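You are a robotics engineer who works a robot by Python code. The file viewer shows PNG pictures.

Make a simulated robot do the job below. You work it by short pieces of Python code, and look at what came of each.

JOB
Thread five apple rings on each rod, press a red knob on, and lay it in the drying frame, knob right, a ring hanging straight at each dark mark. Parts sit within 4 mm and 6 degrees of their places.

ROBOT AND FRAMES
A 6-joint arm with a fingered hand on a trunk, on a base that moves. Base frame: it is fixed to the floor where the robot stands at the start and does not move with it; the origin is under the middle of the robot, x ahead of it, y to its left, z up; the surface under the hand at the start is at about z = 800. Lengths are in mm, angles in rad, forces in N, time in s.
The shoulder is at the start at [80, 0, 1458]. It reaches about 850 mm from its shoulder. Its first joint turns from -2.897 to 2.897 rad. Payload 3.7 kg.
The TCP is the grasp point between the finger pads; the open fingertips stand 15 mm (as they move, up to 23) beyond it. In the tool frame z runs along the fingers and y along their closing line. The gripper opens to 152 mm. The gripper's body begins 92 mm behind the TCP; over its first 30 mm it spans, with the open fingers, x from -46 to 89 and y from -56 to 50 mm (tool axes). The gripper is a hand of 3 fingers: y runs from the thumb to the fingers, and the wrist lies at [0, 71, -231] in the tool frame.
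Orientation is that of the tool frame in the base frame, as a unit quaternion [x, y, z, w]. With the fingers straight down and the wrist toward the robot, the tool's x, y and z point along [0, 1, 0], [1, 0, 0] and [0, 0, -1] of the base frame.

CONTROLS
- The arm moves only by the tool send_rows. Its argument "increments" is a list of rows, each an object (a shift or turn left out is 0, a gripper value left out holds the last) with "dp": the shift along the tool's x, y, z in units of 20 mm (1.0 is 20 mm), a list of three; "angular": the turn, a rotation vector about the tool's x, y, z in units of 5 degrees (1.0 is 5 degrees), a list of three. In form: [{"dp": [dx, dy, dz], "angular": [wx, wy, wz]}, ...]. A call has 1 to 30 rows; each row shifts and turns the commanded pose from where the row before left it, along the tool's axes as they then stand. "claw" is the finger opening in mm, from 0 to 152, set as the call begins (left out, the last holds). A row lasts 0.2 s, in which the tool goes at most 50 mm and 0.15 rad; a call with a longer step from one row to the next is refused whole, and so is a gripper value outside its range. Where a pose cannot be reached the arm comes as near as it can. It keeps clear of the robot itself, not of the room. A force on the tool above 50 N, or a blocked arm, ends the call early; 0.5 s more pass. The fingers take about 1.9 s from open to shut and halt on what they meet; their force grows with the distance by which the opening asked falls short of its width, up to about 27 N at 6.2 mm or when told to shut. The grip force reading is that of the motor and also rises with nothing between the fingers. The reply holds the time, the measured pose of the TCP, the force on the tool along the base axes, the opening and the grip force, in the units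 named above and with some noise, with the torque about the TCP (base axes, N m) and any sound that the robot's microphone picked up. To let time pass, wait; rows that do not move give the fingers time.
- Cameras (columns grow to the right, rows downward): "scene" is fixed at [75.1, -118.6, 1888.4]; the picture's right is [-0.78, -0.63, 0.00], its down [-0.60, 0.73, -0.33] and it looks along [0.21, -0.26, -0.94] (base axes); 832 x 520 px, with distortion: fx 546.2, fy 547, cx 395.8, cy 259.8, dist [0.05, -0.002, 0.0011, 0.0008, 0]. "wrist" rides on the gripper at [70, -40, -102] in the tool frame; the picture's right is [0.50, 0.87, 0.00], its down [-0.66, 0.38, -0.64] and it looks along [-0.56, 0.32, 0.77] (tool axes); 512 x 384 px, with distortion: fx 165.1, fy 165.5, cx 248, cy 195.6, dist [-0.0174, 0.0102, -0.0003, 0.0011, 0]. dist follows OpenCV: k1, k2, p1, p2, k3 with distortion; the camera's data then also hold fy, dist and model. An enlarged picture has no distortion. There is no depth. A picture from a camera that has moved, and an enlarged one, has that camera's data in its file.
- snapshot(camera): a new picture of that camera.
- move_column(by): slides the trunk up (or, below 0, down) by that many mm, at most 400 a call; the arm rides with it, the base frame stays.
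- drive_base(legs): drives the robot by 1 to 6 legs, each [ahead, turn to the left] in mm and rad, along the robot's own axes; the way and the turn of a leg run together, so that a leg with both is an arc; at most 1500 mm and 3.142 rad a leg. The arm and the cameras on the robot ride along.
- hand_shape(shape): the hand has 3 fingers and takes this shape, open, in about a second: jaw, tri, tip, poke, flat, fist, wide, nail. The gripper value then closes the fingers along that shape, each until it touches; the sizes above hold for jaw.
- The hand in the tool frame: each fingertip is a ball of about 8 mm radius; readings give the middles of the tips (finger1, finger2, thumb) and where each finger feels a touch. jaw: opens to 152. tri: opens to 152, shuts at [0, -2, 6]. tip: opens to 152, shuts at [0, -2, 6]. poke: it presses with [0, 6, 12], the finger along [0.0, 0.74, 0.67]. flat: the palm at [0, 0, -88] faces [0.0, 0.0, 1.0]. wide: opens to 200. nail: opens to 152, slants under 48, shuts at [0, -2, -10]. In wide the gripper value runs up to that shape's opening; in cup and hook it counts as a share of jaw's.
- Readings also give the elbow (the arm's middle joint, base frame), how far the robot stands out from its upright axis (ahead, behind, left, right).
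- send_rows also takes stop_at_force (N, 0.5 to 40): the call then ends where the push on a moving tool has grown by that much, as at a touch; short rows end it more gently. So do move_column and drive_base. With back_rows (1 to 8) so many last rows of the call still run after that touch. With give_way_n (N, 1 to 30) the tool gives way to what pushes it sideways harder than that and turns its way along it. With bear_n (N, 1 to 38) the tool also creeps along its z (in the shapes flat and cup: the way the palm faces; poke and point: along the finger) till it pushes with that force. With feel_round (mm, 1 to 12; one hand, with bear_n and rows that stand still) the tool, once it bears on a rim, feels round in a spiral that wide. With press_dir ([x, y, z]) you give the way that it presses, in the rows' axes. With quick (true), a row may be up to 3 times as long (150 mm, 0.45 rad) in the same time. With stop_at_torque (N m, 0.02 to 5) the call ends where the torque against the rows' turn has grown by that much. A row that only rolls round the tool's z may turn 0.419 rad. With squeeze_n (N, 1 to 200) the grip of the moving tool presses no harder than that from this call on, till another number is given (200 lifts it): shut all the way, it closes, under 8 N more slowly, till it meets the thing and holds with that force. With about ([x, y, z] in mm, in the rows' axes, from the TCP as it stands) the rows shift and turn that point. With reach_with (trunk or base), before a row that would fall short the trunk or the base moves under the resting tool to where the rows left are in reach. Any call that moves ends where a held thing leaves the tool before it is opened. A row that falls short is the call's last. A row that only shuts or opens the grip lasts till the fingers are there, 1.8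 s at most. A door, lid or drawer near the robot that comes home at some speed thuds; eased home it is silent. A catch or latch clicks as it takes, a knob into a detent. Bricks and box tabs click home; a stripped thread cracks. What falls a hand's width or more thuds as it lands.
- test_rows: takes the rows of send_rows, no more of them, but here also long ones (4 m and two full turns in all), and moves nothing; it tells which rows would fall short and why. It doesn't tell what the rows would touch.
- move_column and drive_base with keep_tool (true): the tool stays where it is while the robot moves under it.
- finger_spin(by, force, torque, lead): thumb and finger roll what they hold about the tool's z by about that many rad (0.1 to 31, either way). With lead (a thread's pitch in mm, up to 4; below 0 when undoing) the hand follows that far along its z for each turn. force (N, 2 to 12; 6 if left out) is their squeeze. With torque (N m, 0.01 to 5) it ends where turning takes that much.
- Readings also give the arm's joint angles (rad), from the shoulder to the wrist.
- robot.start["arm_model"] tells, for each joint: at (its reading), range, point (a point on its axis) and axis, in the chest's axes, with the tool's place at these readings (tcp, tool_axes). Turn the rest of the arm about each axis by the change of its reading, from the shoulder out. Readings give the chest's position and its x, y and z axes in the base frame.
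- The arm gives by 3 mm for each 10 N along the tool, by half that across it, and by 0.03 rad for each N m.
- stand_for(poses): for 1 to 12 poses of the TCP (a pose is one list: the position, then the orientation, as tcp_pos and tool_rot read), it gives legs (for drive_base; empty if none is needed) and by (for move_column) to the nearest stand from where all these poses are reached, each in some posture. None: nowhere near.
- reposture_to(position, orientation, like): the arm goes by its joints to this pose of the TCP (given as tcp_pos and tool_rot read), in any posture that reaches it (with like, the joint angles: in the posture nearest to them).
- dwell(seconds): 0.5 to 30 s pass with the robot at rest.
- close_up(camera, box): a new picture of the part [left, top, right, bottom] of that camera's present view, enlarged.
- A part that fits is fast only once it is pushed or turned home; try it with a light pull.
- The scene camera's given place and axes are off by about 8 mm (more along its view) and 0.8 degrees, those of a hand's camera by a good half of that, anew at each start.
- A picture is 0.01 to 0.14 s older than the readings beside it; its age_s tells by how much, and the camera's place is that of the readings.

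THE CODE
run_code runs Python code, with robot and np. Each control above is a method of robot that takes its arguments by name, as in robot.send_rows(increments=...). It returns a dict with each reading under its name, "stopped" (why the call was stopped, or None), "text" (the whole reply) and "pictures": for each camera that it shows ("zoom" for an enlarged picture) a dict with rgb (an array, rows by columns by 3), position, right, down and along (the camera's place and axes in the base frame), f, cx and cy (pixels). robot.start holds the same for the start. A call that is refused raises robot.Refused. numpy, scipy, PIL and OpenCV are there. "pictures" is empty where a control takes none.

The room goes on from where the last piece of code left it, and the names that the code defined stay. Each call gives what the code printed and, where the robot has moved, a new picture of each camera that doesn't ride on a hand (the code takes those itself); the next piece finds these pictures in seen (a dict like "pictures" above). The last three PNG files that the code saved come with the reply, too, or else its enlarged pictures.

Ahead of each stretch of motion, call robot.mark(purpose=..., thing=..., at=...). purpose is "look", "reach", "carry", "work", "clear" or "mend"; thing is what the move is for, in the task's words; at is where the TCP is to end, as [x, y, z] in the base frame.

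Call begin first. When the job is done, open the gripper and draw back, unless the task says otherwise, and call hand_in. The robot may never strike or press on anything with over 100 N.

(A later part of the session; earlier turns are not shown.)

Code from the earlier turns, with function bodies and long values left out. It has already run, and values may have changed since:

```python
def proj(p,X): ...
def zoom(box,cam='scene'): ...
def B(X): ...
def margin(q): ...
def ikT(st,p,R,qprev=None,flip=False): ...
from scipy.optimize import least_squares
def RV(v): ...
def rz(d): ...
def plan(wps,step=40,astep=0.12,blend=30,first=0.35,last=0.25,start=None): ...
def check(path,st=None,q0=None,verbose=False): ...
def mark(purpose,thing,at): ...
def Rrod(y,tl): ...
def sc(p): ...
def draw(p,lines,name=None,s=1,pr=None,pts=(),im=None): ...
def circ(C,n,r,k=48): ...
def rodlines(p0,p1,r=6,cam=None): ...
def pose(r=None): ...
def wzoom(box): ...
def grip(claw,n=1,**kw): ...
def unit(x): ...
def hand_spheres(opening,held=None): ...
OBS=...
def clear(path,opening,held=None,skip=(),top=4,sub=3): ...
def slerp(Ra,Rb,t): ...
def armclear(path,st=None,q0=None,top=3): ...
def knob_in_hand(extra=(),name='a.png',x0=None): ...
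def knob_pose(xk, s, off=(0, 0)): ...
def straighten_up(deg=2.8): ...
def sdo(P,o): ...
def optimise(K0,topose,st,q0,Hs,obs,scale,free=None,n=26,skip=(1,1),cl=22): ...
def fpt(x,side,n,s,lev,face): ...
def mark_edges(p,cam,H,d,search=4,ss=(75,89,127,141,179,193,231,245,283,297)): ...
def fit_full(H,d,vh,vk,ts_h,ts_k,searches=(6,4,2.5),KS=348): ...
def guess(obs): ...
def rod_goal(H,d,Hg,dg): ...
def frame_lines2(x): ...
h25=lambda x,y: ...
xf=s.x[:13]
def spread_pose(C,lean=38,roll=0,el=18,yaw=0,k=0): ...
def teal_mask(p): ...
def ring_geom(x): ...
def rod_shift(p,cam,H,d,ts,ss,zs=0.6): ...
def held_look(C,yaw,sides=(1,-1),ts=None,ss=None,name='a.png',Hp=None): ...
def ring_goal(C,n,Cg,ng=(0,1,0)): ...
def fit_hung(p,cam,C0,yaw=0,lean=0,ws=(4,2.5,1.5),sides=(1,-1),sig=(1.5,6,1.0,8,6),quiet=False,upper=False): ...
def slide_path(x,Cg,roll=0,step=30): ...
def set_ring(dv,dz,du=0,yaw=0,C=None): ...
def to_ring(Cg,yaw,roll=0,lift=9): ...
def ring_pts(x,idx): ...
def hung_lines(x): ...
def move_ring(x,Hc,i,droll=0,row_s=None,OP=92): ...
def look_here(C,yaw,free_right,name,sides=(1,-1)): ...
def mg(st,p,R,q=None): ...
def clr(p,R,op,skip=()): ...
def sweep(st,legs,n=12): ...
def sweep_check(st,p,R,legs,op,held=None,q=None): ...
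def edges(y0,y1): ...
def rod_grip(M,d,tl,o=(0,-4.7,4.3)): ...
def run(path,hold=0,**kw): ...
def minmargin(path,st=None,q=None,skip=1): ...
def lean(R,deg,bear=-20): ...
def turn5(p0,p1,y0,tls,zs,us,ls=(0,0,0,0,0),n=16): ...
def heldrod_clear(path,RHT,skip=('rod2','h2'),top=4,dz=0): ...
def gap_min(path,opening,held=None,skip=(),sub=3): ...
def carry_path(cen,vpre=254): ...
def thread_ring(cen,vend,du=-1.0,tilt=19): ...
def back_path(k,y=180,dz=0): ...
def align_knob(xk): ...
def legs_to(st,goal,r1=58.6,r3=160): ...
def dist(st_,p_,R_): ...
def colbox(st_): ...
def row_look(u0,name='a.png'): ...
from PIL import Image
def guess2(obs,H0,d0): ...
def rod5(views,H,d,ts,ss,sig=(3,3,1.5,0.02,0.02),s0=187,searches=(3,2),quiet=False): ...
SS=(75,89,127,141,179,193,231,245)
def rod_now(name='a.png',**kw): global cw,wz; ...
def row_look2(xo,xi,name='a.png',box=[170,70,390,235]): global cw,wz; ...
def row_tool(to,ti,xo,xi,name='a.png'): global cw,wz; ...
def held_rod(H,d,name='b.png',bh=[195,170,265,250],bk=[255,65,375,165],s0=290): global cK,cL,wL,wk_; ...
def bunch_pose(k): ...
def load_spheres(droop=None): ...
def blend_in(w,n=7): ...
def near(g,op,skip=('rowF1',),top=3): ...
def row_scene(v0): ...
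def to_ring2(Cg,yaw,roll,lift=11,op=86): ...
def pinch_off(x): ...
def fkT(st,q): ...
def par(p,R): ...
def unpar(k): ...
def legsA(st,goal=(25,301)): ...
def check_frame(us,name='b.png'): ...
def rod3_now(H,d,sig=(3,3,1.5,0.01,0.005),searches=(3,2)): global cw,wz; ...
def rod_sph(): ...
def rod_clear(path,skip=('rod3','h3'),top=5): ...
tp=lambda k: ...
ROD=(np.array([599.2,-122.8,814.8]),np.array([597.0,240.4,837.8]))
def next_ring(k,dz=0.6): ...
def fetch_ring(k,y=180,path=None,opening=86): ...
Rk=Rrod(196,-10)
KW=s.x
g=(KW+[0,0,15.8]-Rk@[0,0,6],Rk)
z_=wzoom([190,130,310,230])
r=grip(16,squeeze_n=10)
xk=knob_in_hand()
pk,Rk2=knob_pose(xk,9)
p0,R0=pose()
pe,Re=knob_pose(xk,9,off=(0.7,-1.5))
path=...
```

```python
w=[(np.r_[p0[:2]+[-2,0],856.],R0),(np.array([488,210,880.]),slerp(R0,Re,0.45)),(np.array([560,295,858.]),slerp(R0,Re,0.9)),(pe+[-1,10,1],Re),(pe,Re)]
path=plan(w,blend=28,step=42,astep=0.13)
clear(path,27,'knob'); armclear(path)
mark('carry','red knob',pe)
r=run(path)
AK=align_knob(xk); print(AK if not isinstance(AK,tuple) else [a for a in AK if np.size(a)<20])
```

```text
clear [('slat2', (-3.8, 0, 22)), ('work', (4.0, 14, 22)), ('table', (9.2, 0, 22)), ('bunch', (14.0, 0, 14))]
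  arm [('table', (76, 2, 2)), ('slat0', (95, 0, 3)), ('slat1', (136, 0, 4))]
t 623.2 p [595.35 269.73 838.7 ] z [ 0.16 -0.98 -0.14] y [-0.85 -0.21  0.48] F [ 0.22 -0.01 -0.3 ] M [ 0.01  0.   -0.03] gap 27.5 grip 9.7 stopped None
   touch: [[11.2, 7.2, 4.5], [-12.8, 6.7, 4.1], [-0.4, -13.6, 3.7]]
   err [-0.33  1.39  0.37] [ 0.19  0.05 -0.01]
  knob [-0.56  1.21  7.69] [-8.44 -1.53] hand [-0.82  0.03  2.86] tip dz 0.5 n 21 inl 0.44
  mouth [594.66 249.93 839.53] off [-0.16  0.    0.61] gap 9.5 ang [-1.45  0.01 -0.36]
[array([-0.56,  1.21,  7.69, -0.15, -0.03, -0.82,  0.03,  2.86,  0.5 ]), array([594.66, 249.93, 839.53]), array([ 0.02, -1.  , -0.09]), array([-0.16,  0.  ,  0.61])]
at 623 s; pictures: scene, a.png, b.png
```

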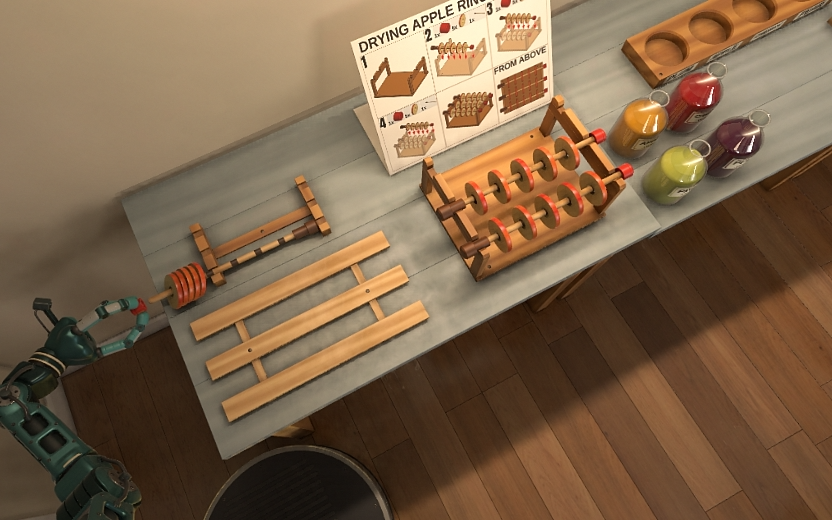

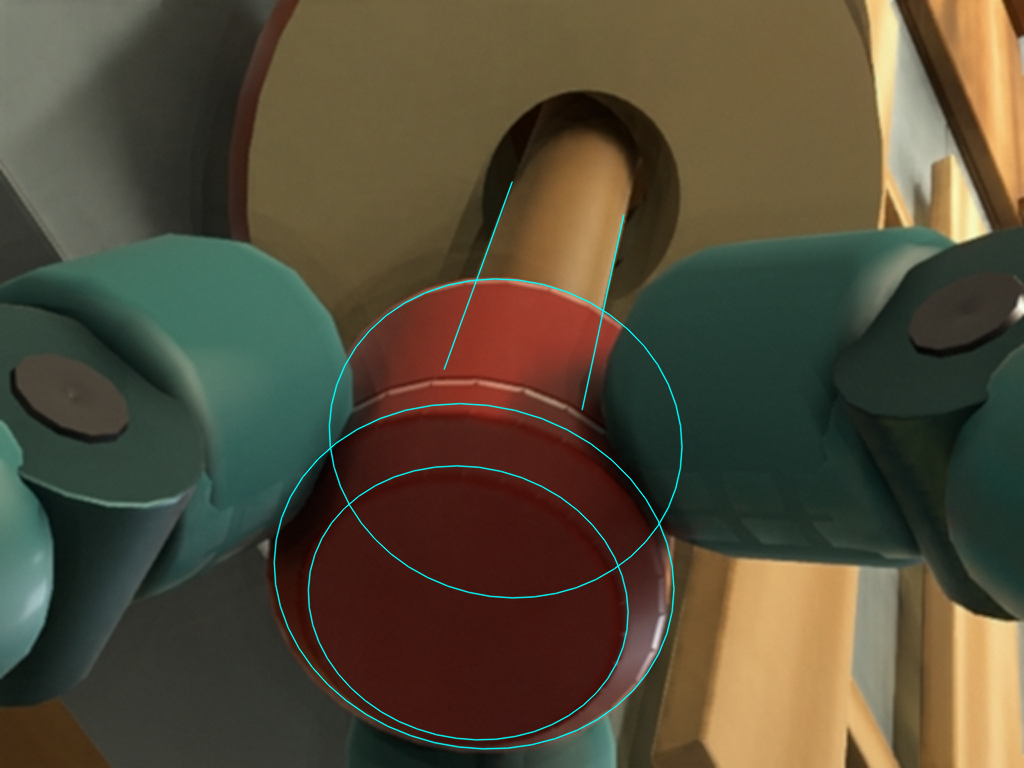

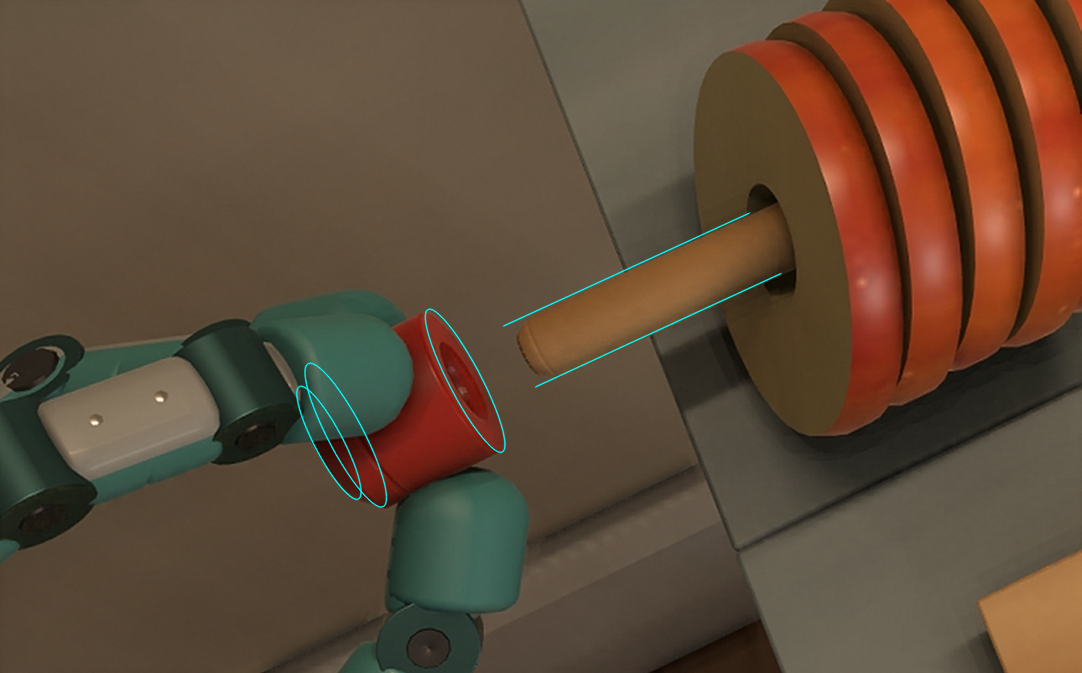

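```python
p0,R0=pose(); d=unit(ROD[1]-ROD[0])
off=AK[3]
tgt=p0-off-d*28.5
path=plan([(p0-off-d*7,R0),(tgt,R0)],step=5,blend=3,first=0.7,last=0.5)
check(path)
mark('work','red knob',tgt)
r=run(path,stop_at_force=7)
print([l for l in r['text'].split('\n') if 'sound' in l.lower() or 'heard' in l.lower()])
print('moved',(p0-pose()[0])@d)
z1=zoom([110,250,230,325]); Image.fromarray(z1['rgb']).save('a.png')
```

```text
rows 7 margin 0.26 at (1, [-25, 24, 61, -65, -68, 157]) elbow z 955 min elbow bend 1.06 max dq 0.01 end q [-22.  22.  64. -65. -65. 155.]
t 625.1 p [595.27 241.75 836.19] z [ 0.16 -0.98 -0.14] y [-0.85 -0.21  0.48] F [ 0.61  2.88 -0.3 ] M [-0.03  0.02 -0.05] gap 27.6 grip 9.8 stopped None
   touch: [[10.4, 7.5, 4.6], [-13.3, 7.4, 5.0], [-0.7, -14.6, 3.9]] | heard: snap
   err [-1.63  1.32 -0.28] [0.07 0.08 0.09]
['heard: snap']
moved 28.080149778169556
at 625 s; pictures: scene, a.png
```

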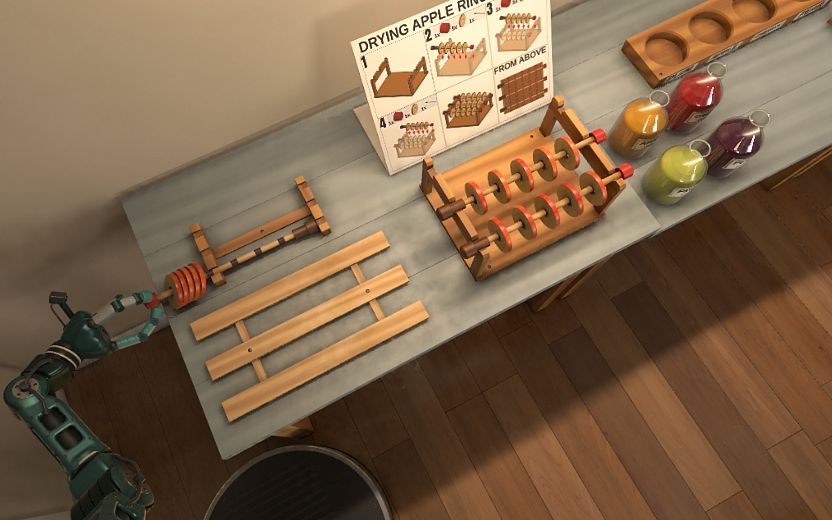

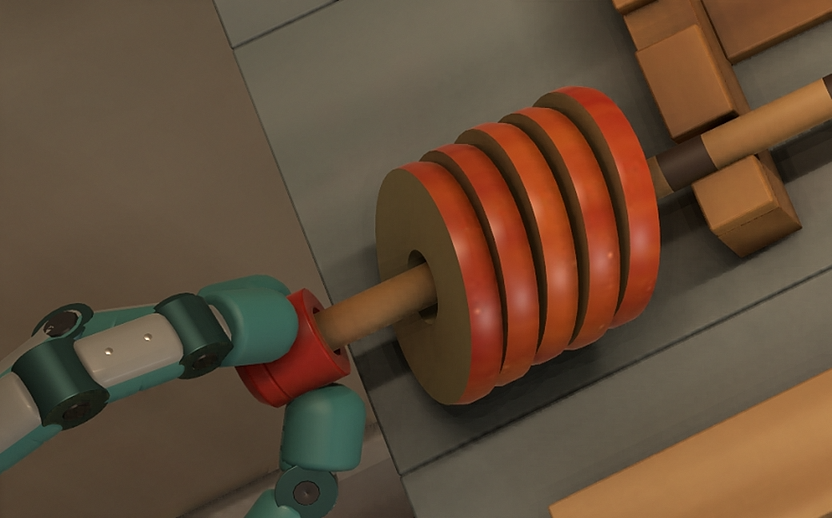

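```python
r=straighten_up(3.0)
z1=zoom([110,245,240,326]); Image.fromarray(z1['rgb']).save('a.png')
```

```text
t 627.0 p [595.34 242.09 855.55] z [ 0.16 -0.97 -0.19] y [-0.85 -0.23  0.47] F [ 0.07 -0.41 -1.3 ] M [-0.    0.01 -0.06] gap 27.6 grip 10.4 stopped None
   touch: [[11.7, 6.9, 5.7], [-13.4, 6.9, 4.7], [0.8, -14.2, 3.5]]
   err [ 0.21 -0.93  1.37] [-0.19 -0.33 -0.21]
at 627 s; pictures: scene, a.png
```

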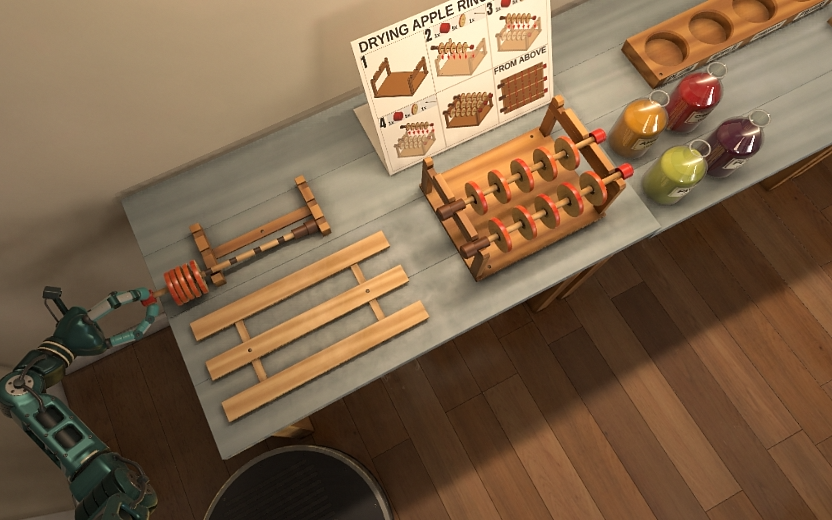

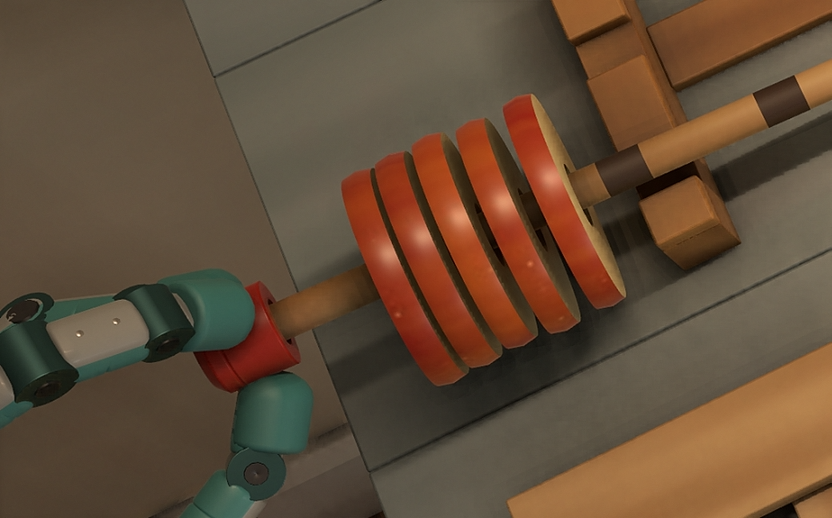

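```python
c1=sc(z1)
p1,R1=pose(); Ck=p1+R1@xk[:3]; print('knob centre',Ck)
hd=ROD[0]; dd=unit(Ck-hd); print('slope',np.degrees(np.arcsin(dd[2])))
def rodat(v): return hd+dd*(v-hd[1])/dd[1]
# rim tops from the picture
def onz_(c,uv,z):
    from numpy.linalg import norm
    X=np.array([595,170,z]); 
    s=least_squares(lambda y:proj(c,B([[y[0],y[1],z]]))[0]-uv,X[:2]); return np.r_[s.x,z]
XS=[]
for v in (138,154,168,180,191):
    C=rodat(v)-[0,0,5]
    x=fit_hung(z1,c1,C,ws=(4,3,2,1.5),sig=(3,5,0.7,10,4)); XS.append(x)
L=[]
for x in XS: L+=hung_lines(x)
draw(z1,L+rodlines(hd,Ck,6) if False else L,'a.png',1.3)
```

```text
knob centre [595.23 234.41 854.2 ]
slope 6.294549538456335
  ring [598.7 137.  838.6] yaw 2.4 lean 0.9 n 74 inl 0.61
  ring [594.5 154.  840.3] yaw -2.1 lean -1.4 n 74 inl 0.7
  ring [595.2 171.6 841.9] yaw -1.1 lean 0.4 n 94 inl 0.46
  ring [596.2 183.7 843.3] yaw 2.9 lean 3.4 n 107 inl 0.58
  ring [595.4 193.8 844.5] yaw 1.7 lean 4.9 n 68 inl 0.81
at 627 s; pictures: a.png
```

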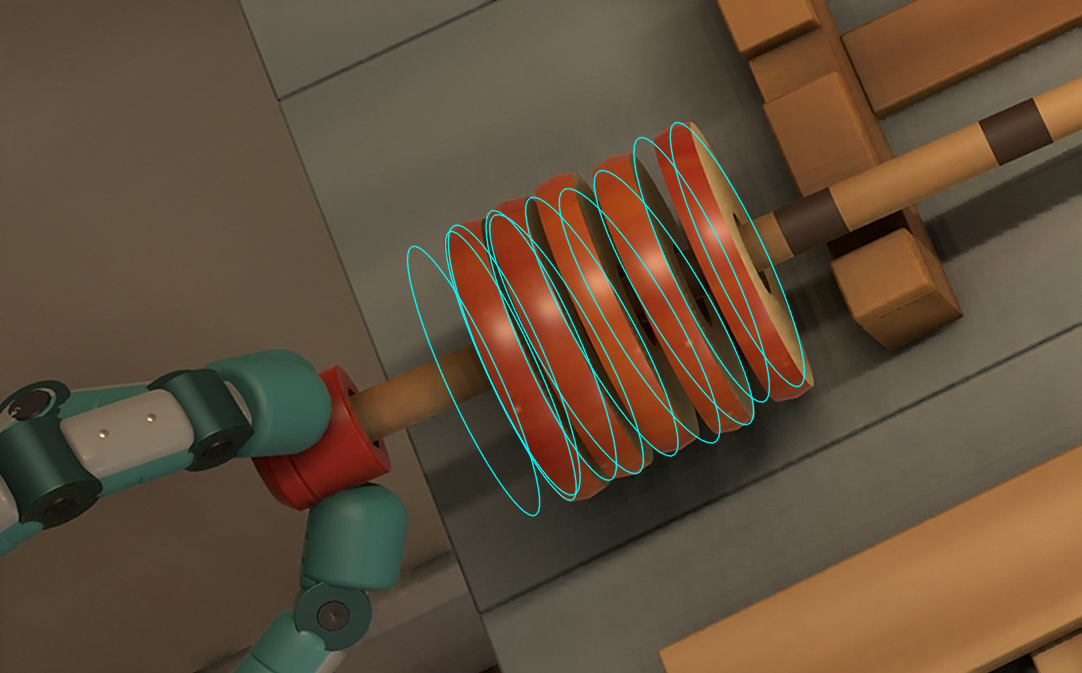

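```python
XS=[]
for v in (136,151,164,176.5,187):
    C=rodat(v)-[0,0,5]
    x=fit_hung(z1,c1,C,lean=6,yaw=-3,ws=(3,2,1.5),sig=(2,3,0.7,6,2)); XS.append(x)
L=[]
for x in XS: L+=hung_lines(x)
draw(z1,L,'a.png',1.3)
```

```text
ring [597.1 134.1 838.4] yaw 0.6 lean 6.3 n 125 inl 0.96
  ring [595.5 149.3 840.1] yaw 0.4 lean 6.5 n 123 inl 0.95
  ring [596.8 162.7 841.6] yaw 0.3 lean 6.7 n 108 inl 0.76
  ring [595.7 174.6 842.9] yaw 0.4 lean 6.2 n 97 inl 0.9
  ring [594.7 185.6 844. ] yaw 0.5 lean 6.9 n 93 inl 0.82
at 627 s; pictures: a.png
```

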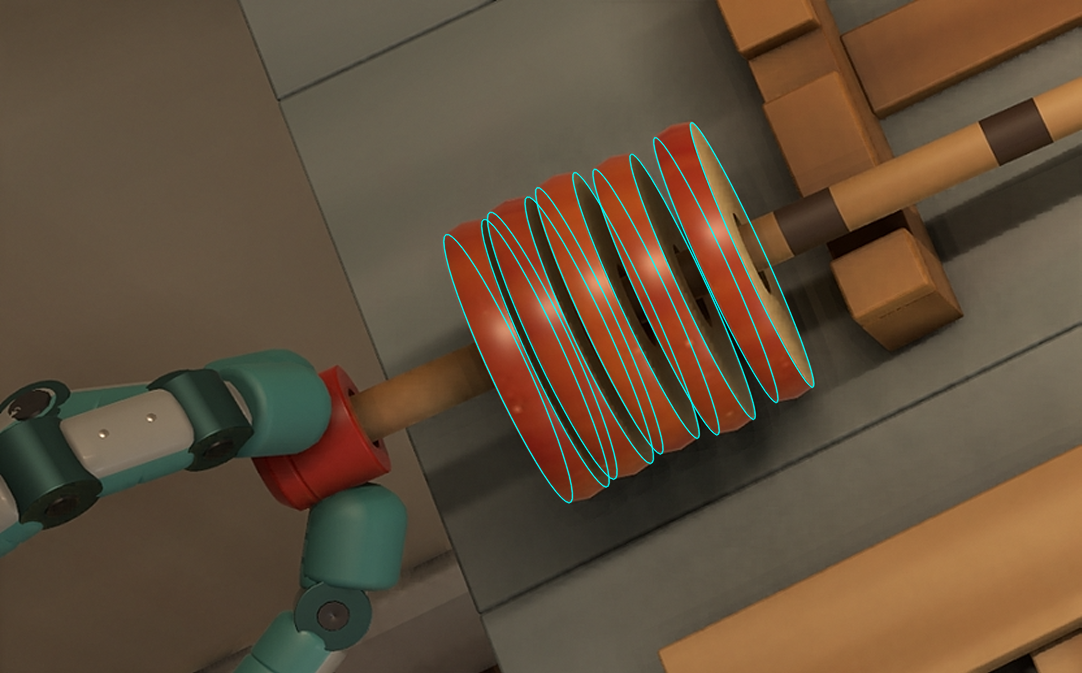

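```python
p1,R1=pose(); Ck=p1+R1@xk[:3]; DZH=2.8
dh=unit((ROD[1]-ROD[0])*[1,1,0]); axr=np.cross(dh,[0,0,1])
sl_now=np.degrees(np.arctan2(Ck[2]+DZH-814.8,357))
def kpose(L,zreal,slope,roll=0):
    # L: pull from the pressed place
    C=np.r_[(Ck+dh*(L-2.5))[:2],zreal-DZH]
    R=RV(axr*np.radians(slope-sl_now))@R1
    d_=unit(dh+[0,0,np.tan(np.radians(slope))]); R=RV(d_*np.radians(roll))@R
    return C-R@xk[:3],R
def mid(L,roll=0):
    s=21/(285-L); return kpose(L,814.8+357*s,np.degrees(np.arctan(s)),roll)
print(sl_now)
for roll in (0,-10,10,-20,20):
    w=[mid(4.5),mid(40,roll/2),mid(77,roll)]
    path=plan(w,step=14,blend=3,first=0.3,last=0.4)
    e=kpose(77,831.3,0.2,roll); bk=(e[0]+dh*28+[0,0,8],e[1])
    print(roll,round(minmargin(path),2),round(minmargin(path+[e]),2),round(minmargin(path+[e,bk]),2)); q=check(path+[e,bk])
```

```text
6.742183295682572
0 0.21 0.03 -0.03
rows 11 margin -0.03 at (11, [-34, 37, 34, -72, -72, 173]) elbow z 953 min elbow bend 0.59 max dq 0.31 end q [-34.  37.  34. -72. -72. 173.]
-10 -0.01 -0.23 -0.3
rows 11 margin -0.30 at (11, [-35, 39, 26, -82, -72, 189]) elbow z 953 min elbow bend 0.45 max dq 0.36 end q [-35.  39.  26. -82. -72. 189.]
10 0.32 0.24 0.19
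rows 11 margin 0.19 at (11, [-34, 38, 36, -64, -74, 161]) elbow z 953 min elbow bend 0.63 max dq 0.29 end q [-34.  38.  36. -64. -74. 161.]
-20 -0.26 -9 -9
unreachable at 10 [594.29 316.69 829.  ]
20 0.33 0.33 0.33
rows 11 margin 0.33 at (2, [-22, 22, 66, -63, -66, 153]) elbow z 953 min elbow bend 0.62 max dq 0.29 end q [-33.  40.  35. -57. -77. 152.]
at 627 s; pictures: none, as the robot has not moved
```

```python
w=[mid(4.5),mid(20,2),mid(45,6),mid(77,11)]
# slow descent first, then the pull
pa=plan([mid(4.0)],step=4.5,first=0.7,last=0.6)
pb=plan([mid(20,2),mid(45,6),mid(77,11)],step=13,blend=3,first=0.4,last=0.4,start=pa[-1])
path=pa+pb[1:]
check(path); clear(path,27,'knob',skip=('work','bunch')); armclear(path)
mark('work','rod',path[-1][0])
r=run(path,stop_at_force=6)
z1=zoom([70,225,290,362]); Image.fromarray(z1['rgb']).save('a.png')
```

```text
rows 13 margin 0.31 at (5, [-22, 22, 65, -64, -66, 154]) elbow z 953 min elbow bend 1.03 max dq 0.03 end q [-30.  30.  59. -56. -77. 148.]
  clear [('table', (18.8, 5, 6)), ('slat2', (61.7, 5, 7)), ('barL', (104.1, 3, 22)), ('slat1', (121.7, 5, 9))]
  arm [('table', (130, 0, 2)), ('slat0', (155, 0, 2)), ('work', (174, 5, 6))]
t 631.6 p [594.05 316.72 848.41] z [ 0.15 -0.97 -0.2 ] y [-0.74 -0.24  0.62] F [-0.76 -0.76  0.6 ] M [-0.04 -0.01 -0.01] gap 27.6 grip 10.6 stopped None
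   touch: [[11.1, 6.8, 4.5], [-12.2, 6.8, 5.3], [0.0, -14.5, 3.8]]
   err [-1.38  0.3  -2.3 ] [ 0.29 -0.17  0.44]
at 632 s; pictures: scene, a.png
```

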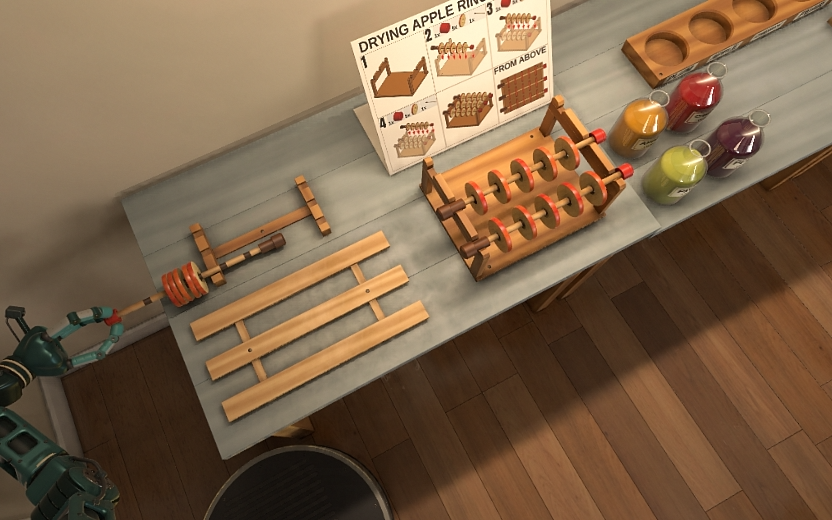

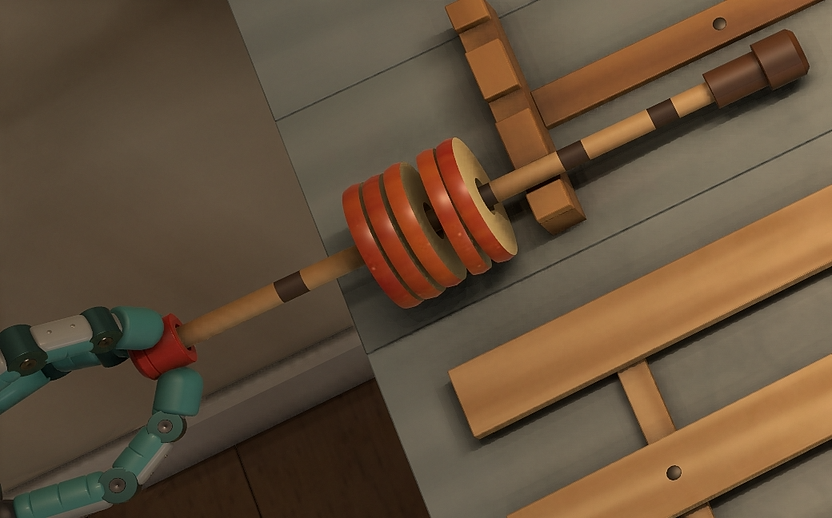

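```python
z2=zoom([130,245,240,314]); c2=sc(z2)
XS=[]
for v in (141,152,170,180,190):
    x=fit_hung(z2,c2,np.array([596,v,835.8]),lean=0,yaw=0,ws=(3,2,1.5),sig=(2,3,0.4,6,3)); XS.append(x)
L=[]
for x in XS: L+=hung_lines(x)
draw(z2,L,'a.png',1.3)
```

```text
ring [596.9 138.1 835.8] yaw 0.4 lean -0.2 n 125 inl 0.93
  ring [597.1 149.8 835.8] yaw 2.5 lean 3.2 n 108 inl 0.59
  ring [595.9 170.3 835.8] yaw 0.2 lean 0.6 n 74 inl 0.71
  ring [595.8 179.4 835.8] yaw 0.1 lean 0.2 n 107 inl 0.92
  ring [596.2 190.2 835.8] yaw 0.6 lean 0.1 n 104 inl 0.88
at 632 s; pictures: a.png
```

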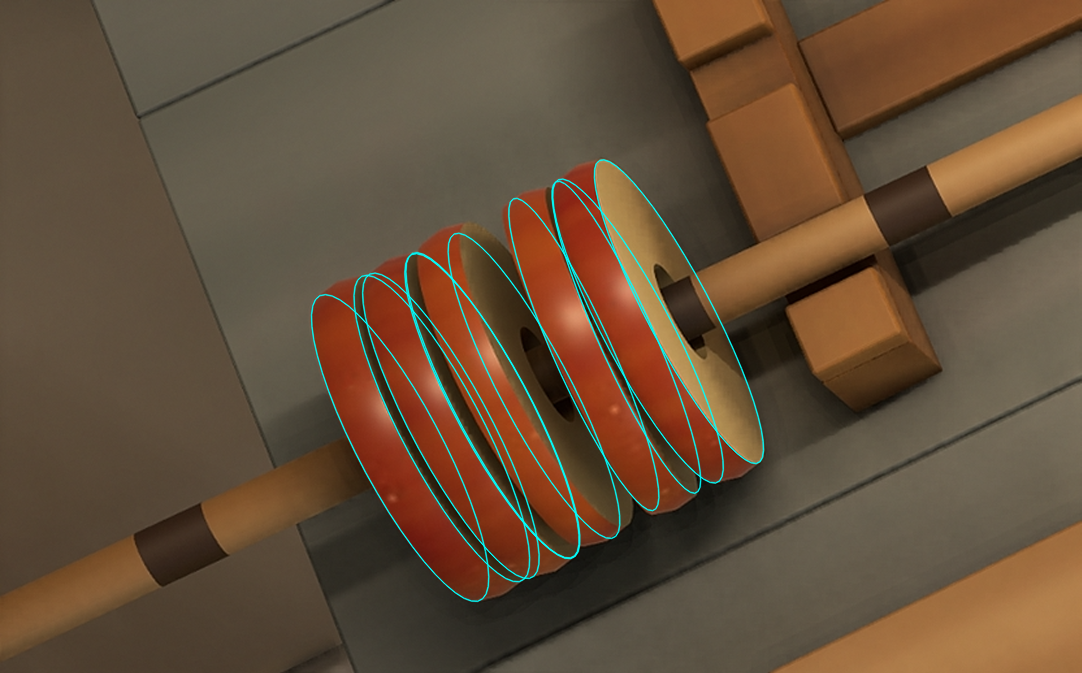

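```python
e=kpose(77,832.3,0.5,12)
path=plan([e],step=5,first=0.8,last=0.4); check(path)
mark('work','rod',e[0])
r=run(path,hold=2,stop_at_force=4)
z1=zoom([70,225,290,362]); c1=sc(z1)
p,R=pose(); Cn=p+R@xk[:3]+[0,0,DZH]; print(Cn)
dR=unit(np.r_[dh[:2],0.009]); H3=Cn-dR*360.5
draw(z1,rodlines(H3,H3+dR*364,6,c1)+[circ(H3,dR,14),circ(H3+dR*349,dR,14)]+[circ(H3+dR*s_,dR,6) for s_ in SS],'a.png',1.4); print(H3)
```

```text
rows 5 margin 0.29 at (5, [-30, 34, 43, -62, -73, 155]) elbow z 978 min elbow bend 0.76 max dq 0.07 end q [-30.  34.  43. -62. -73. 155.]
t 633.5 p [594.73 316.53 830.3 ] z [ 0.14 -0.98 -0.1 ] y [-0.73 -0.17  0.66] F [-0.49  0.12 -0.2 ] M [-0.03 -0.05 -0.01] gap 27.1 grip 10.4 stopped None
   mean force: [0.14, 0.16, 0.18] | touch: [[10.4, 7.0, 4.3], [-12.2, 7.0, 4.8], [0.1, -14.6, 4.3]]
   err [ 0.57 -0.46  0.99] [-0.21  0.08 -0.02]
[594.54 308.74 832.68]
[598.84 -51.72 829.43]
at 634 s; pictures: scene, a.png
```

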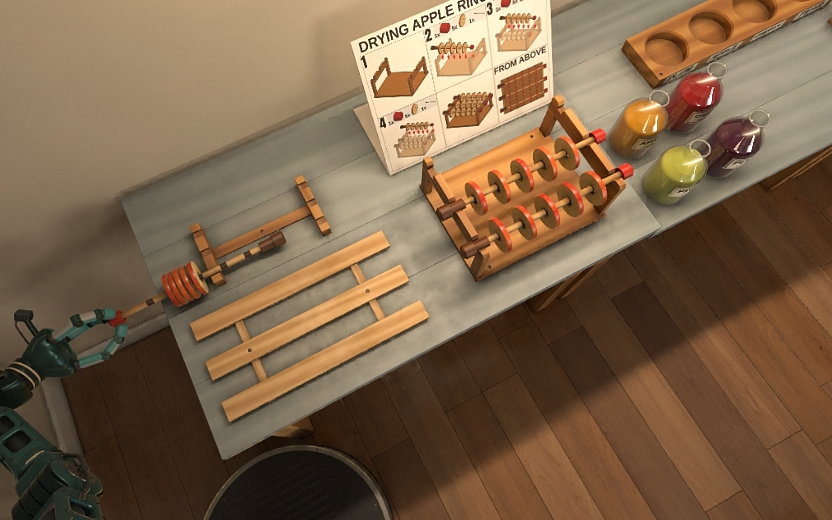

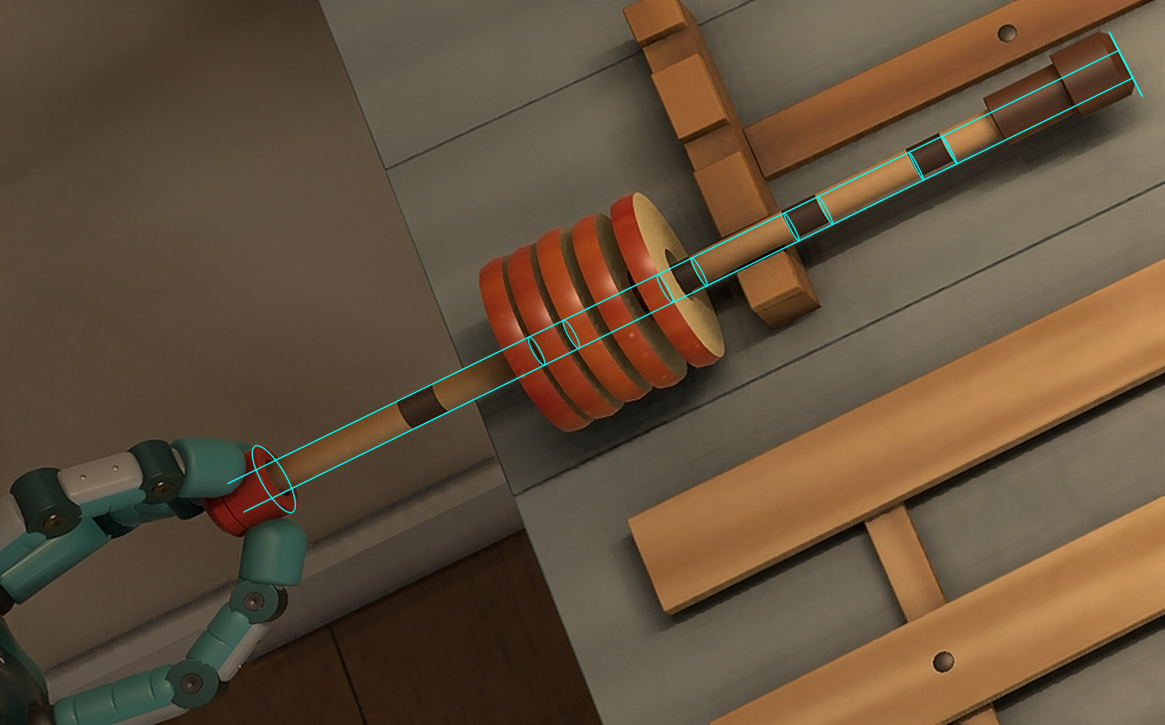

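```python
BCq=np.array([0,16.7,6.])
def q_pose(k):  # k: pinch point u,v,z, turn, tilt
    R=Rrod(180+k[3],k[4]); return np.array(k[:3],float)-R@BCq,R
for su,sv,sh in [(98,-220,-3.7),(120,-220,-3.7),(140,-220,0),(160,-220,0),(140,-190,0),(140,-250,0)]:
  for zc in (1300,1340,1380,1416):
    st=(su,sv,np.radians(sh),zc)
    a=[(mg(st,*q_pose([596.3,160,844,0,t])),dist(st,*q_pose([596.3,160,844,0,t]))) for t in (-15,-10)]
    b=[(mg(st,*q_pose([545.5,-545,z,-180,t])),dist(st,*q_pose([545.5,-545,z,-180,t]))) for t,z in ((0,938),(0,985),(-8,938))]
    c=[(mg(st,*spread_pose([545.5,-333.5-s_,920],roll=12,k=-1)),dist(st,*spread_pose([545.5,-333.5-s_,920],roll=12,k=-1))) for s_ in (82,212,290)]
    print(su,sv,zc,a,b,c)
```

```text
98 -220 1300 [(0.84, 547), (0.8, 554)] [(-0.47, 544), (-0.56, 535), (-0.45, 572)] [(0.07, 393), (0.18, 441), (0.29, 485)]
98 -220 1340 [(0.95, 566), (0.89, 572)] [(-0.37, 555), (-0.48, 543), (-0.34, 583)] [(0.2, 409), (0.31, 455), (0.41, 498)]
98 -220 1380 [(0.72, 587), (0.65, 592)] [(-0.26, 568), (-0.39, 553), (-0.2, 596)] [(0.34, 428), (0.44, 472), (0.54, 514)]
98 -220 1416 [(None, 608), (None, 612)] [(-0.13, 582), (-0.29, 564), (None, 610)] [(0.47, 447), (0.56, 490), (0.66, 530)]
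120 -220 1300 [(0.78, 535), (0.76, 542)] [(-0.5, 527), (-0.58, 518), (-0.49, 554)] [(0.03, 373), (0.14, 424), (0.24, 469)]
120 -220 1340 [(0.89, 555), (0.87, 560)] [(-0.41, 538), (-0.51, 526), (-0.4, 566)] [(0.17, 390), (0.27, 438), (0.36, 482)]
120 -220 1380 [(0.85, 576), (0.8, 581)] [(-0.3, 552), (-0.42, 536), (-0.29, 579)] [(0.32, 409), (0.41, 456), (0.49, 499)]
120 -220 1416 [(0.57, 597), (0.49, 601)] [(-0.19, 566), (-0.33, 548), (-0.15, 594)] [(0.45, 430), (0.53, 474), (0.62, 515)]
140 -220 1300 [(0.73, 521), (0.7, 527)] [(-0.51, 515), (-0.59, 506), (-0.5, 542)] [(0.01, 356), (0.11, 411), (0.21, 458)]
140 -220 1340 [(0.84, 541), (0.81, 546)] [(-0.42, 527), (-0.52, 514), (-0.42, 553)] [(0.15, 374), (0.25, 426), (0.34, 472)]
140 -220 1380 [(0.94, 563), (0.93, 567)] [(-0.32, 540), (-0.44, 524), (-0.32, 567)] [(0.3, 394), (0.38, 444), (0.47, 488)]
140 -220 1416 [(0.76, 584), (0.72, 588)] [(-0.21, 555), (-0.35, 536), (-0.2, 582)] [(0.43, 415), (0.51, 463), (0.59, 506)]
160 -220 1300 [(0.69, 511), (0.66, 517)] [(-0.52, 501), (-0.6, 491), (-0.51, 527)] [(-0.02, 339), (0.08, 396), (0.18, 445)]
160 -220 1340 [(0.79, 532), (0.77, 536)] [(-0.44, 512), (-0.53, 499), (-0.44, 539)] [(0.13, 357), (0.22, 411), (0.3, 459)]
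160 -220 1380 [(0.89, 554), (0.88, 557)] [(-0.34, 527), (-0.45, 510), (-0.35, 553)] [(0.29, 379), (0.36, 430), (0.43, 476)]
160 -220 1416 [(0.86, 575), (0.83, 578)] [(-0.24, 542), (-0.37, 522), (-0.24, 568)] [(0.42, 400), (0.49, 450), (0.56, 493)]
140 -190 1300 [(0.72, 500), (0.68, 506)] [(-0.43, 535), (-0.52, 526), (-0.42, 561)] [(0.03, 366), (0.15, 428), (0.26, 479)]
140 -190 1340 [(0.82, 520), (0.79, 525)] [(-0.34, 546), (-0.45, 533), (-0.33, 572)] [(0.17, 382), (0.28, 443), (0.38, 492)]
140 -190 1380 [(0.93, 543), (0.91, 547)] [(-0.24, 559), (-0.36, 543), (-0.21, 585)] [(0.32, 403), (0.41, 460), (0.51, 508)]
140 -190 1416 [(0.96, 565), (0.92, 569)] [(-0.12, 573), (-0.27, 555), (-0.07, 599)] [(0.45, 423), (0.54, 478), (0.63, 524)]
140 -250 1300 [(0.76, 543), (0.74, 549)] [(-0.57, 497), (-0.65, 487), (-0.57, 525)] [(-0.01, 350), (0.08, 395), (0.17, 439)]
140 -250 1340 [(0.86, 562), (0.85, 567)] [(-0.49, 509), (-0.59, 495), (-0.49, 536)] [(0.14, 367), (0.22, 411), (0.3, 453)]
140 -250 1380 [(0.77, 583), (0.72, 587)] [(-0.39, 523), (-0.51, 506), (-0.4, 551)] [(0.29, 388), (0.36, 430), (0.43, 470)]
140 -250 1416 [(0.41, 604), (None, 607)] [(-0.29, 538), (-0.42, 519), (-0.29, 566)] [(0.42, 409), (0.49, 449), (0.55, 488)]
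at 634 s; pictures: none, as the robot has not moved
```

```python
def g_pose(P,psi,tau,k):
    R=Rrod(psi,tau); return np.array(P,float)-R@BCq,R@rz(120*k)
def info(st,g):
    q=ikT(st,*g); 
    return None if q is None else (round(float(margin(q)),2),dist(st,*g),int(np.degrees(q[-1])))
for su,sv,sh,zc in [(98,-220,-3.7,1380),(130,-200,0,1380),(130,-200,0,1330),(140,-130,0,1360)]:
  st=(su,sv,np.radians(sh),zc); print(st)
  for psi in (180,0):
    for k in (0,1,-1):
      a=[info(st,g_pose([596.3,160,844],psi,t,k)) for t in (-15,-6)]
      b=[info(st,g_pose([545.5,-545,z],psi+180,t,k)) for t,z in ((0,938),(-10,938),(-10,985))]
      print('  ',psi,k,a,b)
```

```text
(98, -220, np.float64(-0.0645771823237902), 1380)
   180 0 [(0.72, 587, -106), (0.55, 598, -112)] [(-0.26, 568, -50), (-0.16, 603, -43), (-0.35, 588, -52)]
   180 1 [None, None] [(-0.02, 536, 85), (-0.04, 560, 88), (-0.16, 545, 94)]
   180 -1 [(0.56, 598, 83), None] [(0.18, 457, -161), (0.15, 485, -163), (0.1, 467, -166)]
   0 0 [None, None] [(0.53, 493, 139), (0.61, 474, 135), (0.49, 455, 140)]
   0 1 [None, (0.33, 588, 153)] [(0.22, 534, -102), (0.25, 500, -102), (0.13, 483, -107)]
   0 -1 [None, None] [(-0.14, 603, 21), (-0.27, 573, 20), (-0.42, 558, 25)]
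(130, -200, np.float64(0.0), 1380)
   180 0 [(0.96, 554, -113), (0.9, 564, -120)] [(-0.25, 560, -56), (-0.21, 593, -51), (-0.35, 577, -60)]
   180 1 [None, None] [(-0.07, 536, 82), (-0.09, 558, 84), (-0.21, 543, 91)]
   180 -1 [(0.68, 563, 90), (0.66, 589, 87)] [(0.09, 451, -166), (0.07, 476, -167), (0.03, 458, -170)]
   0 0 [None, None] [(0.48, 491, 135), (0.56, 475, 131), (0.44, 455, 137)]
   0 1 [(0.3, 577, 154), (0.26, 553, 157)] [(0.24, 523, -107), (0.28, 490, -106), (0.15, 473, -111)]
   0 -1 [None, None] [(-0.22, 598, 17), (-0.31, 570, 15), (-0.46, 555, 19)]
(130, -200, np.float64(0.0), 1330)
   180 0 [(0.82, 527, -122), (0.77, 539, -127)] [(-0.38, 543, -64), (-0.36, 576, -61), (-0.46, 565, -70)]
   180 1 [None, None] [(-0.19, 519, 89), (-0.21, 542, 91), (-0.31, 531, 97)]
   180 -1 [(0.51, 538, 96), (0.48, 566, 95)] [(0.06, 430, -168), (0.02, 457, -170), (-0.02, 444, -173)]
   0 0 [None, None] [(0.35, 472, 139), (0.43, 454, 137), (0.32, 438, 142)]
   0 1 [(0.21, 554, 160), (0.2, 528, 160)] [(0.12, 505, -113), (0.15, 472, -111), (0.03, 459, -116)]
   0 -1 [None, (0.33, 605, -70)] [(-0.42, 583, 20), (-0.46, 554, 19), (-0.59, 543, 25)]
(140, -130, np.float64(0.0), 1360)
   180 0 [(0.79, 494, -126), (0.68, 505, -133)] [(-0.07, 592, -57), None, None]
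   180 1 [(-0.05, 576, -17), (0.04, 601, -18)] [(-0.01, 580, 71), (0.05, 599, 72), (-0.11, 587, 78)]
   180 -1 [(0.45, 511, 91), (0.38, 539, 91)] [(-0.02, 484, -173), (-0.03, 507, -173), (-0.06, 492, -175)]
   0 0 [None, None] [(0.49, 530, 128), (0.54, 515, 125), (0.43, 499, 131)]
   0 1 [(0.3, 527, 154), (0.3, 500, 154)] [(0.36, 550, -110), (0.37, 520, -110), (0.25, 506, -115)]
   0 -1 [(0.21, 590, -84), (0.17, 567, -82)] [None, None, (-0.27, 598, 7)]
at 634 s; pictures: none, as the robot has not moved
```

```python
KQ=1; BCt=rz(-120*KQ)@BCq; DTq=rz(-120*KQ)@np.array([1.,0,0])
def b_pose(k): return g_pose(k[:3],k[3],k[4],KQ)
gp=b_pose([596.3,161,844,0,-12]); print(gp[1]@DTq, gp[0]+gp[1]@BCt)
def load3(s_row=213):
    dn=rz(-120*KQ)@(Rrod(0,-12).T@np.array([0,0,-1.]))
    A=BCt+dn*12.8; Cc=BCt+dn*8
    Hs=[[*(A+DTq*(t-s_row)),16 if (t<60 or t>340) else 9] for t in np.linspace(5,368,18)]+[[*(Cc+DTq*t),37] for t in (-10,10)]
    return np.vstack([hand_spheres(52),Hs])
obs3=[OBS[n] for n in ['table','barL','barR','wall','card','card2','card3','railL','railR','slat2','bottles','rowF0','rowF1','rodF1','knobF1','hF1']]
stp=(122,-175,np.radians(-3),1380)
K0=[[596.3,161,890,0,-12],[570,100,945,25,-12],[520,-20,975,75,-12],[490,-170,1005,125,-12],[510,-350,1020,165,-12],[540,-500,1010,180,-12],[545.5,-546,985,180,-12]]
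q0=ikT(stp,*b_pose(K0[0])); print(np.degrees(q0).round())
W3,K3=optimise(K0,b_pose,stp,q0,load3(),obs3+[colbox(stp)],[30,30,30,6,6],free=[1,1,1,1,0])
check(W3,stp,q0,verbose=False); print(np.round(K3[::3]))
Hs=load3()
print([round(min((sdo(p+Hs[:,:3]@R.T,o)-Hs[:,3]).min() for o in obs3)) for p,R in W3])
armclear(W3,stp,q0)
```

```text
[-0.  1.  0.] [596.3 161.  844. ]
[-38.  34.  68.  22. -74. 158.]
  cost 440.7
rows 26 margin -0.10 at (13, [-20, 33, 67, -30, -121, -41]) elbow z 1068 min elbow bend 0.47 max dq 0.87 end q [  39.   34.   88.  -32. -103. -111.]
[[ 596.  161.  890.    0.  -12.]
 [ 647.   20.  906.   -3.  -12.]
 [ 601.    8.  925.   -7.  -12.]
 [ 565.   71.  908.   31.  -12.]
 [ 650.   -7.  861.  138.  -12.]
 [ 545. -392.  986.  209.  -12.]
 [ 426. -714. 1157.  219.  -12.]
 [ 546. -635. 1156.  209.  -12.]
 [ 586. -552. 1064.  192.  -12.]]
[26, 20, 31, 48, 56, 62, 67, 67, 54, 36, 15, 11, 12, 5, -5, 6, 57, 28, 67, 84, 83, 54, 29, 24, 21, 37, 20]
  arm [('hF0', (93, 15, 2)), ('wall', (98, 12, 6)), ('card3', (99, 26, 6))]
at 634 s; pictures: none, as the robot has not moved
```

```python
res=[]
for su in (40,70,100,130):
 for sv in (-220,-190,-160,-130,-100):
  for zc in (1380,1410,1440,1470):
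    st=(su,sv,0.,zc)
    for tf in (8,15,22):
        m=[mg(st,*g_pose([545.5,-546,z],0,tf,0)) for z in (936,972)]
        d_=dist(st,*g_pose([545.5,-546,936],0,tf,0))
        if None in m or d_>594: continue
        pk=[(mg((su,sv,0.,z2),*g_pose([596.3,161,844],180,-13,0)),dist((su,sv,0.,z2),*g_pose([596.3,161,844],180,-13,0))) for z2 in (zc,zc-70)]
        res.append((min(m),su,sv,zc,tf,m,d_,pk))
for tf in (8,15,22):
    for r_ in sorted([r_ for r_ in res if r_[4]==tf],key=lambda x:-x[0])[:8]: print(r_)
    print()
for r_ in sorted([r_ for r_ in res if r_[7][0][1]<594],key=lambda x:-x[0])[:10]: print(r_)
```

```text
(-0.03, 130, -190, 1470, 8, [0.11, -0.03], 582, [(0.29, 607), (0.98, 562)])
(-0.04, 130, -160, 1440, 8, [0.1, -0.04], 587, [(0.92, 569), (0.86, 526)])
(-0.06, 100, -220, 1470, 8, [0.09, -0.06], 584, [(None, 638), (0.59, 596)])
(-0.07, 100, -190, 1440, 8, [0.07, -0.07], 587, [(0.47, 602), (0.94, 560)])
(-0.07, 100, -160, 1410, 8, [0.08, -0.07], 593, [(0.95, 566), (0.76, 526)])
(-0.09, 70, -220, 1440, 8, [0.06, -0.09], 590, [(None, 635), (0.58, 596)])
(-0.11, 130, -220, 1470, 8, [0.02, -0.11], 565, [(None, 624), (0.79, 581)])
(-0.12, 130, -130, 1380, 8, [-0.0, -0.12], 584, [(0.81, 514), (0.64, 474)])

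(0.08, 130, -160, 1470, 15, [0.23, 0.08], 584, [(0.69, 590), (0.95, 544)])
(0.08, 130, -130, 1440, 15, [0.22, 0.08], 590, [(1.02, 553), (0.79, 508)])
(0.04, 100, -190, 1470, 15, [0.19, 0.04], 582, [(None, 621), (0.83, 577)])
(0.03, 70, -220, 1470, 15, [0.18, 0.03], 584, [(None, 654), (None, 612)])
(0.03, 100, -160, 1440, 15, [0.18, 0.03], 587, [(0.75, 585), (0.85, 542)])
(0.01, 70, -190, 1440, 15, [0.15, 0.01], 587, [(None, 618), (0.83, 578)])
(0.01, 70, -160, 1410, 15, [0.16, 0.01], 593, [(0.77, 583), (0.76, 544)])
(-0.0, 40, -220, 1440, 15, [0.15, -0.0], 590, [(None, 652), (None, 614)])

(0.21, 130, -130, 1470, 22, [0.37, 0.21], 590, [(0.87, 574), (0.87, 527)])
(0.16, 100, -160, 1470, 22, [0.32, 0.16], 586, [(0.39, 605), (0.95, 560)])
(0.16, 100, -130, 1440, 22, [0.31, 0.16], 592, [(0.92, 569), (0.77, 525)])
(0.14, 70, -190, 1470, 22, [0.29, 0.14], 584, [(None, 637), (0.62, 594)])
(0.13, 40, -220, 1470, 22, [0.28, 0.13], 586, [(None, 670), (None, 630)])
(0.12, 70, -160, 1440, 22, [0.27, 0.12], 589, [(0.48, 601), (0.86, 560)])
(0.11, 130, -160, 1470, 22, [0.25, 0.11], 569, [(0.69, 590), (0.95, 544)])
(0.1, 40, -190, 1440, 22, [0.26, 0.1], 589, [(None, 635), (0.59, 596)])

(0.21, 130, -130, 1470, 22, [0.37, 0.21], 590, [(0.87, 574), (0.87, 527)])
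(0.16, 100, -130, 1440, 22, [0.31, 0.16], 592, [(0.92, 569), (0.77, 525)])
(0.11, 130, -160, 1470, 22, [0.25, 0.11], 569, [(0.69, 590), (0.95, 544)])
(0.1, 130, -100, 1410, 22, [0.24, 0.1], 585, [(0.83, 517), (0.64, 473)])
(0.09, 130, -130, 1440, 22, [0.23, 0.09], 576, [(1.02, 553), (0.79, 508)])
(0.08, 130, -160, 1470, 15, [0.23, 0.08], 584, [(0.69, 590), (0.95, 544)])
(0.08, 130, -130, 1440, 15, [0.22, 0.08], 590, [(1.02, 553), (0.79, 508)])
(0.07, 100, -100, 1380, 22, [0.2, 0.07], 590, [(0.72, 515), (0.56, 475)])
(0.05, 100, -160, 1440, 22, [0.19, 0.05], 571, [(0.75, 585), (0.85, 542)])
(0.05, 100, -130, 1410, 22, [0.18, 0.05], 579, [(0.9, 549), (0.69, 508)])
at 634 s; pictures: none, as the robot has not moved
```

```python
KQ=0; BCt=BCq.copy(); DTq=np.array([-1.,0,0])
def b_pose(k): return g_pose(k[:3],k[3],k[4],0)
def load3(s_row=213,tp=-13):
    dn=Rrod(180,tp).T@np.array([0,0,-1.])
    A=BCt+dn*12.8; Cc=BCt+dn*8
    Hs=[[*(A+DTq*(t-s_row)),16 if (t<60 or t>340) else 9] for t in np.linspace(5,368,18)]+[[*(Cc+DTq*t),37] for t in (-10,10)]
    return np.vstack([hand_spheres(52),Hs])
print(xf)
for stp in [(125,-145,np.radians(-3),1455),(125,-130,np.radians(-3),1460)]:
    K0=[[596.3,161,890,180,-13],[600,90,925,155,-10],[600,-30,950,110,-2],[590,-170,975,65,8],[565,-330,1000,28,17],[548,-480,995,5,21],[545.5,-546,972,0,21]]
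    q0=ikT(stp,*b_pose(K0[0])); print(np.degrees(q0).round())
    W3,K3=optimise(K0,b_pose,stp,q0,load3(),obs3+[colbox(stp)],[30,30,30,6,6],cl=16)
    check(W3,stp,q0,verbose=False); print(np.round(K3[::3]))
    Hs=load3()
    print([round(min((sdo(p+Hs[:,:3]@R.T,o)-Hs[:,3]).min() for o in obs3)) for p,R in W3])
    armclear(W3,stp,q0)
```

```text
[ 368.23   88.17 -663.16   13.53 -376.3    -0.08  936.41  919.87  915.33    4.99    6.92    6.79   10.96]
[ -50.   22.   66.  -45.  -56. -117.]
  cost 9.5
rows 26 margin 0.09 at (26, [49, 38, 61, -16, -110, -56]) elbow z 1114 min elbow bend 0.96 max dq 0.19 end q [  49.   38.   61.  -16. -110.  -56.]
[[ 596.  161.  890.  180.  -13.]
 [ 592.  103.  904.  155.   -0.]
 [ 580.   36.  917.  126.   18.]
 [ 561.  -49.  943.   94.   41.]
 [ 542. -160.  988.   61.   62.]
 [ 544. -301. 1021.   35.   68.]
 [ 569. -444. 1027.   20.   59.]
 [ 593. -543. 1011.   12.   44.]
 [ 575. -562.  988.    5.   29.]]
[26, 22, 24, 29, 34, 42, 58, 68, 80, 74, 83, 98, 69, 16, 16, 22, 21, 18, 25, 27, 21, 16, 16, 26, 26, 16, 4]
  arm [('card3', (111, 10, 6)), ('rowF0', (132, 14, 6)), ('hF0', (134, 13, 5))]
[ -49.   20.   68.  -44.  -55. -119.]
  cost 8.0
rows 26 margin 0.16 at (14, [43, 36, 59, 8, -106, -145]) elbow z 1151 min elbow bend 0.89 max dq 0.19 end q [  50.   41.   54.  -16. -106.  -56.]
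[[ 596.  161.  890.  180.  -13.]
 [ 597.  118.  922.  158.    1.]
 [ 598.   48.  949.  140.   16.]
 [ 589.  -69.  970.  126.   33.]
 [ 555. -227.  989.  113.   48.]
 [ 500. -376. 1017.   93.   54.]
 [ 471. -484. 1043.   67.   50.]
 [ 498. -543. 1045.   40.   39.]
 [ 529. -554. 1009.   15.   28.]]
[26, 30, 37, 47, 57, 67, 81, 101, 109, 106, 73, 28, 32, 15, 16, 16, 23, 29, 39, 46, 49, 49, 45, 38, 27, 15, 4]
  arm [('card3', (21, 11, 6)), ('card2', (145, 12, 6)), ('wall', (152, 9, 6))]
at 634 s; pictures: none, as the robot has not moved
```

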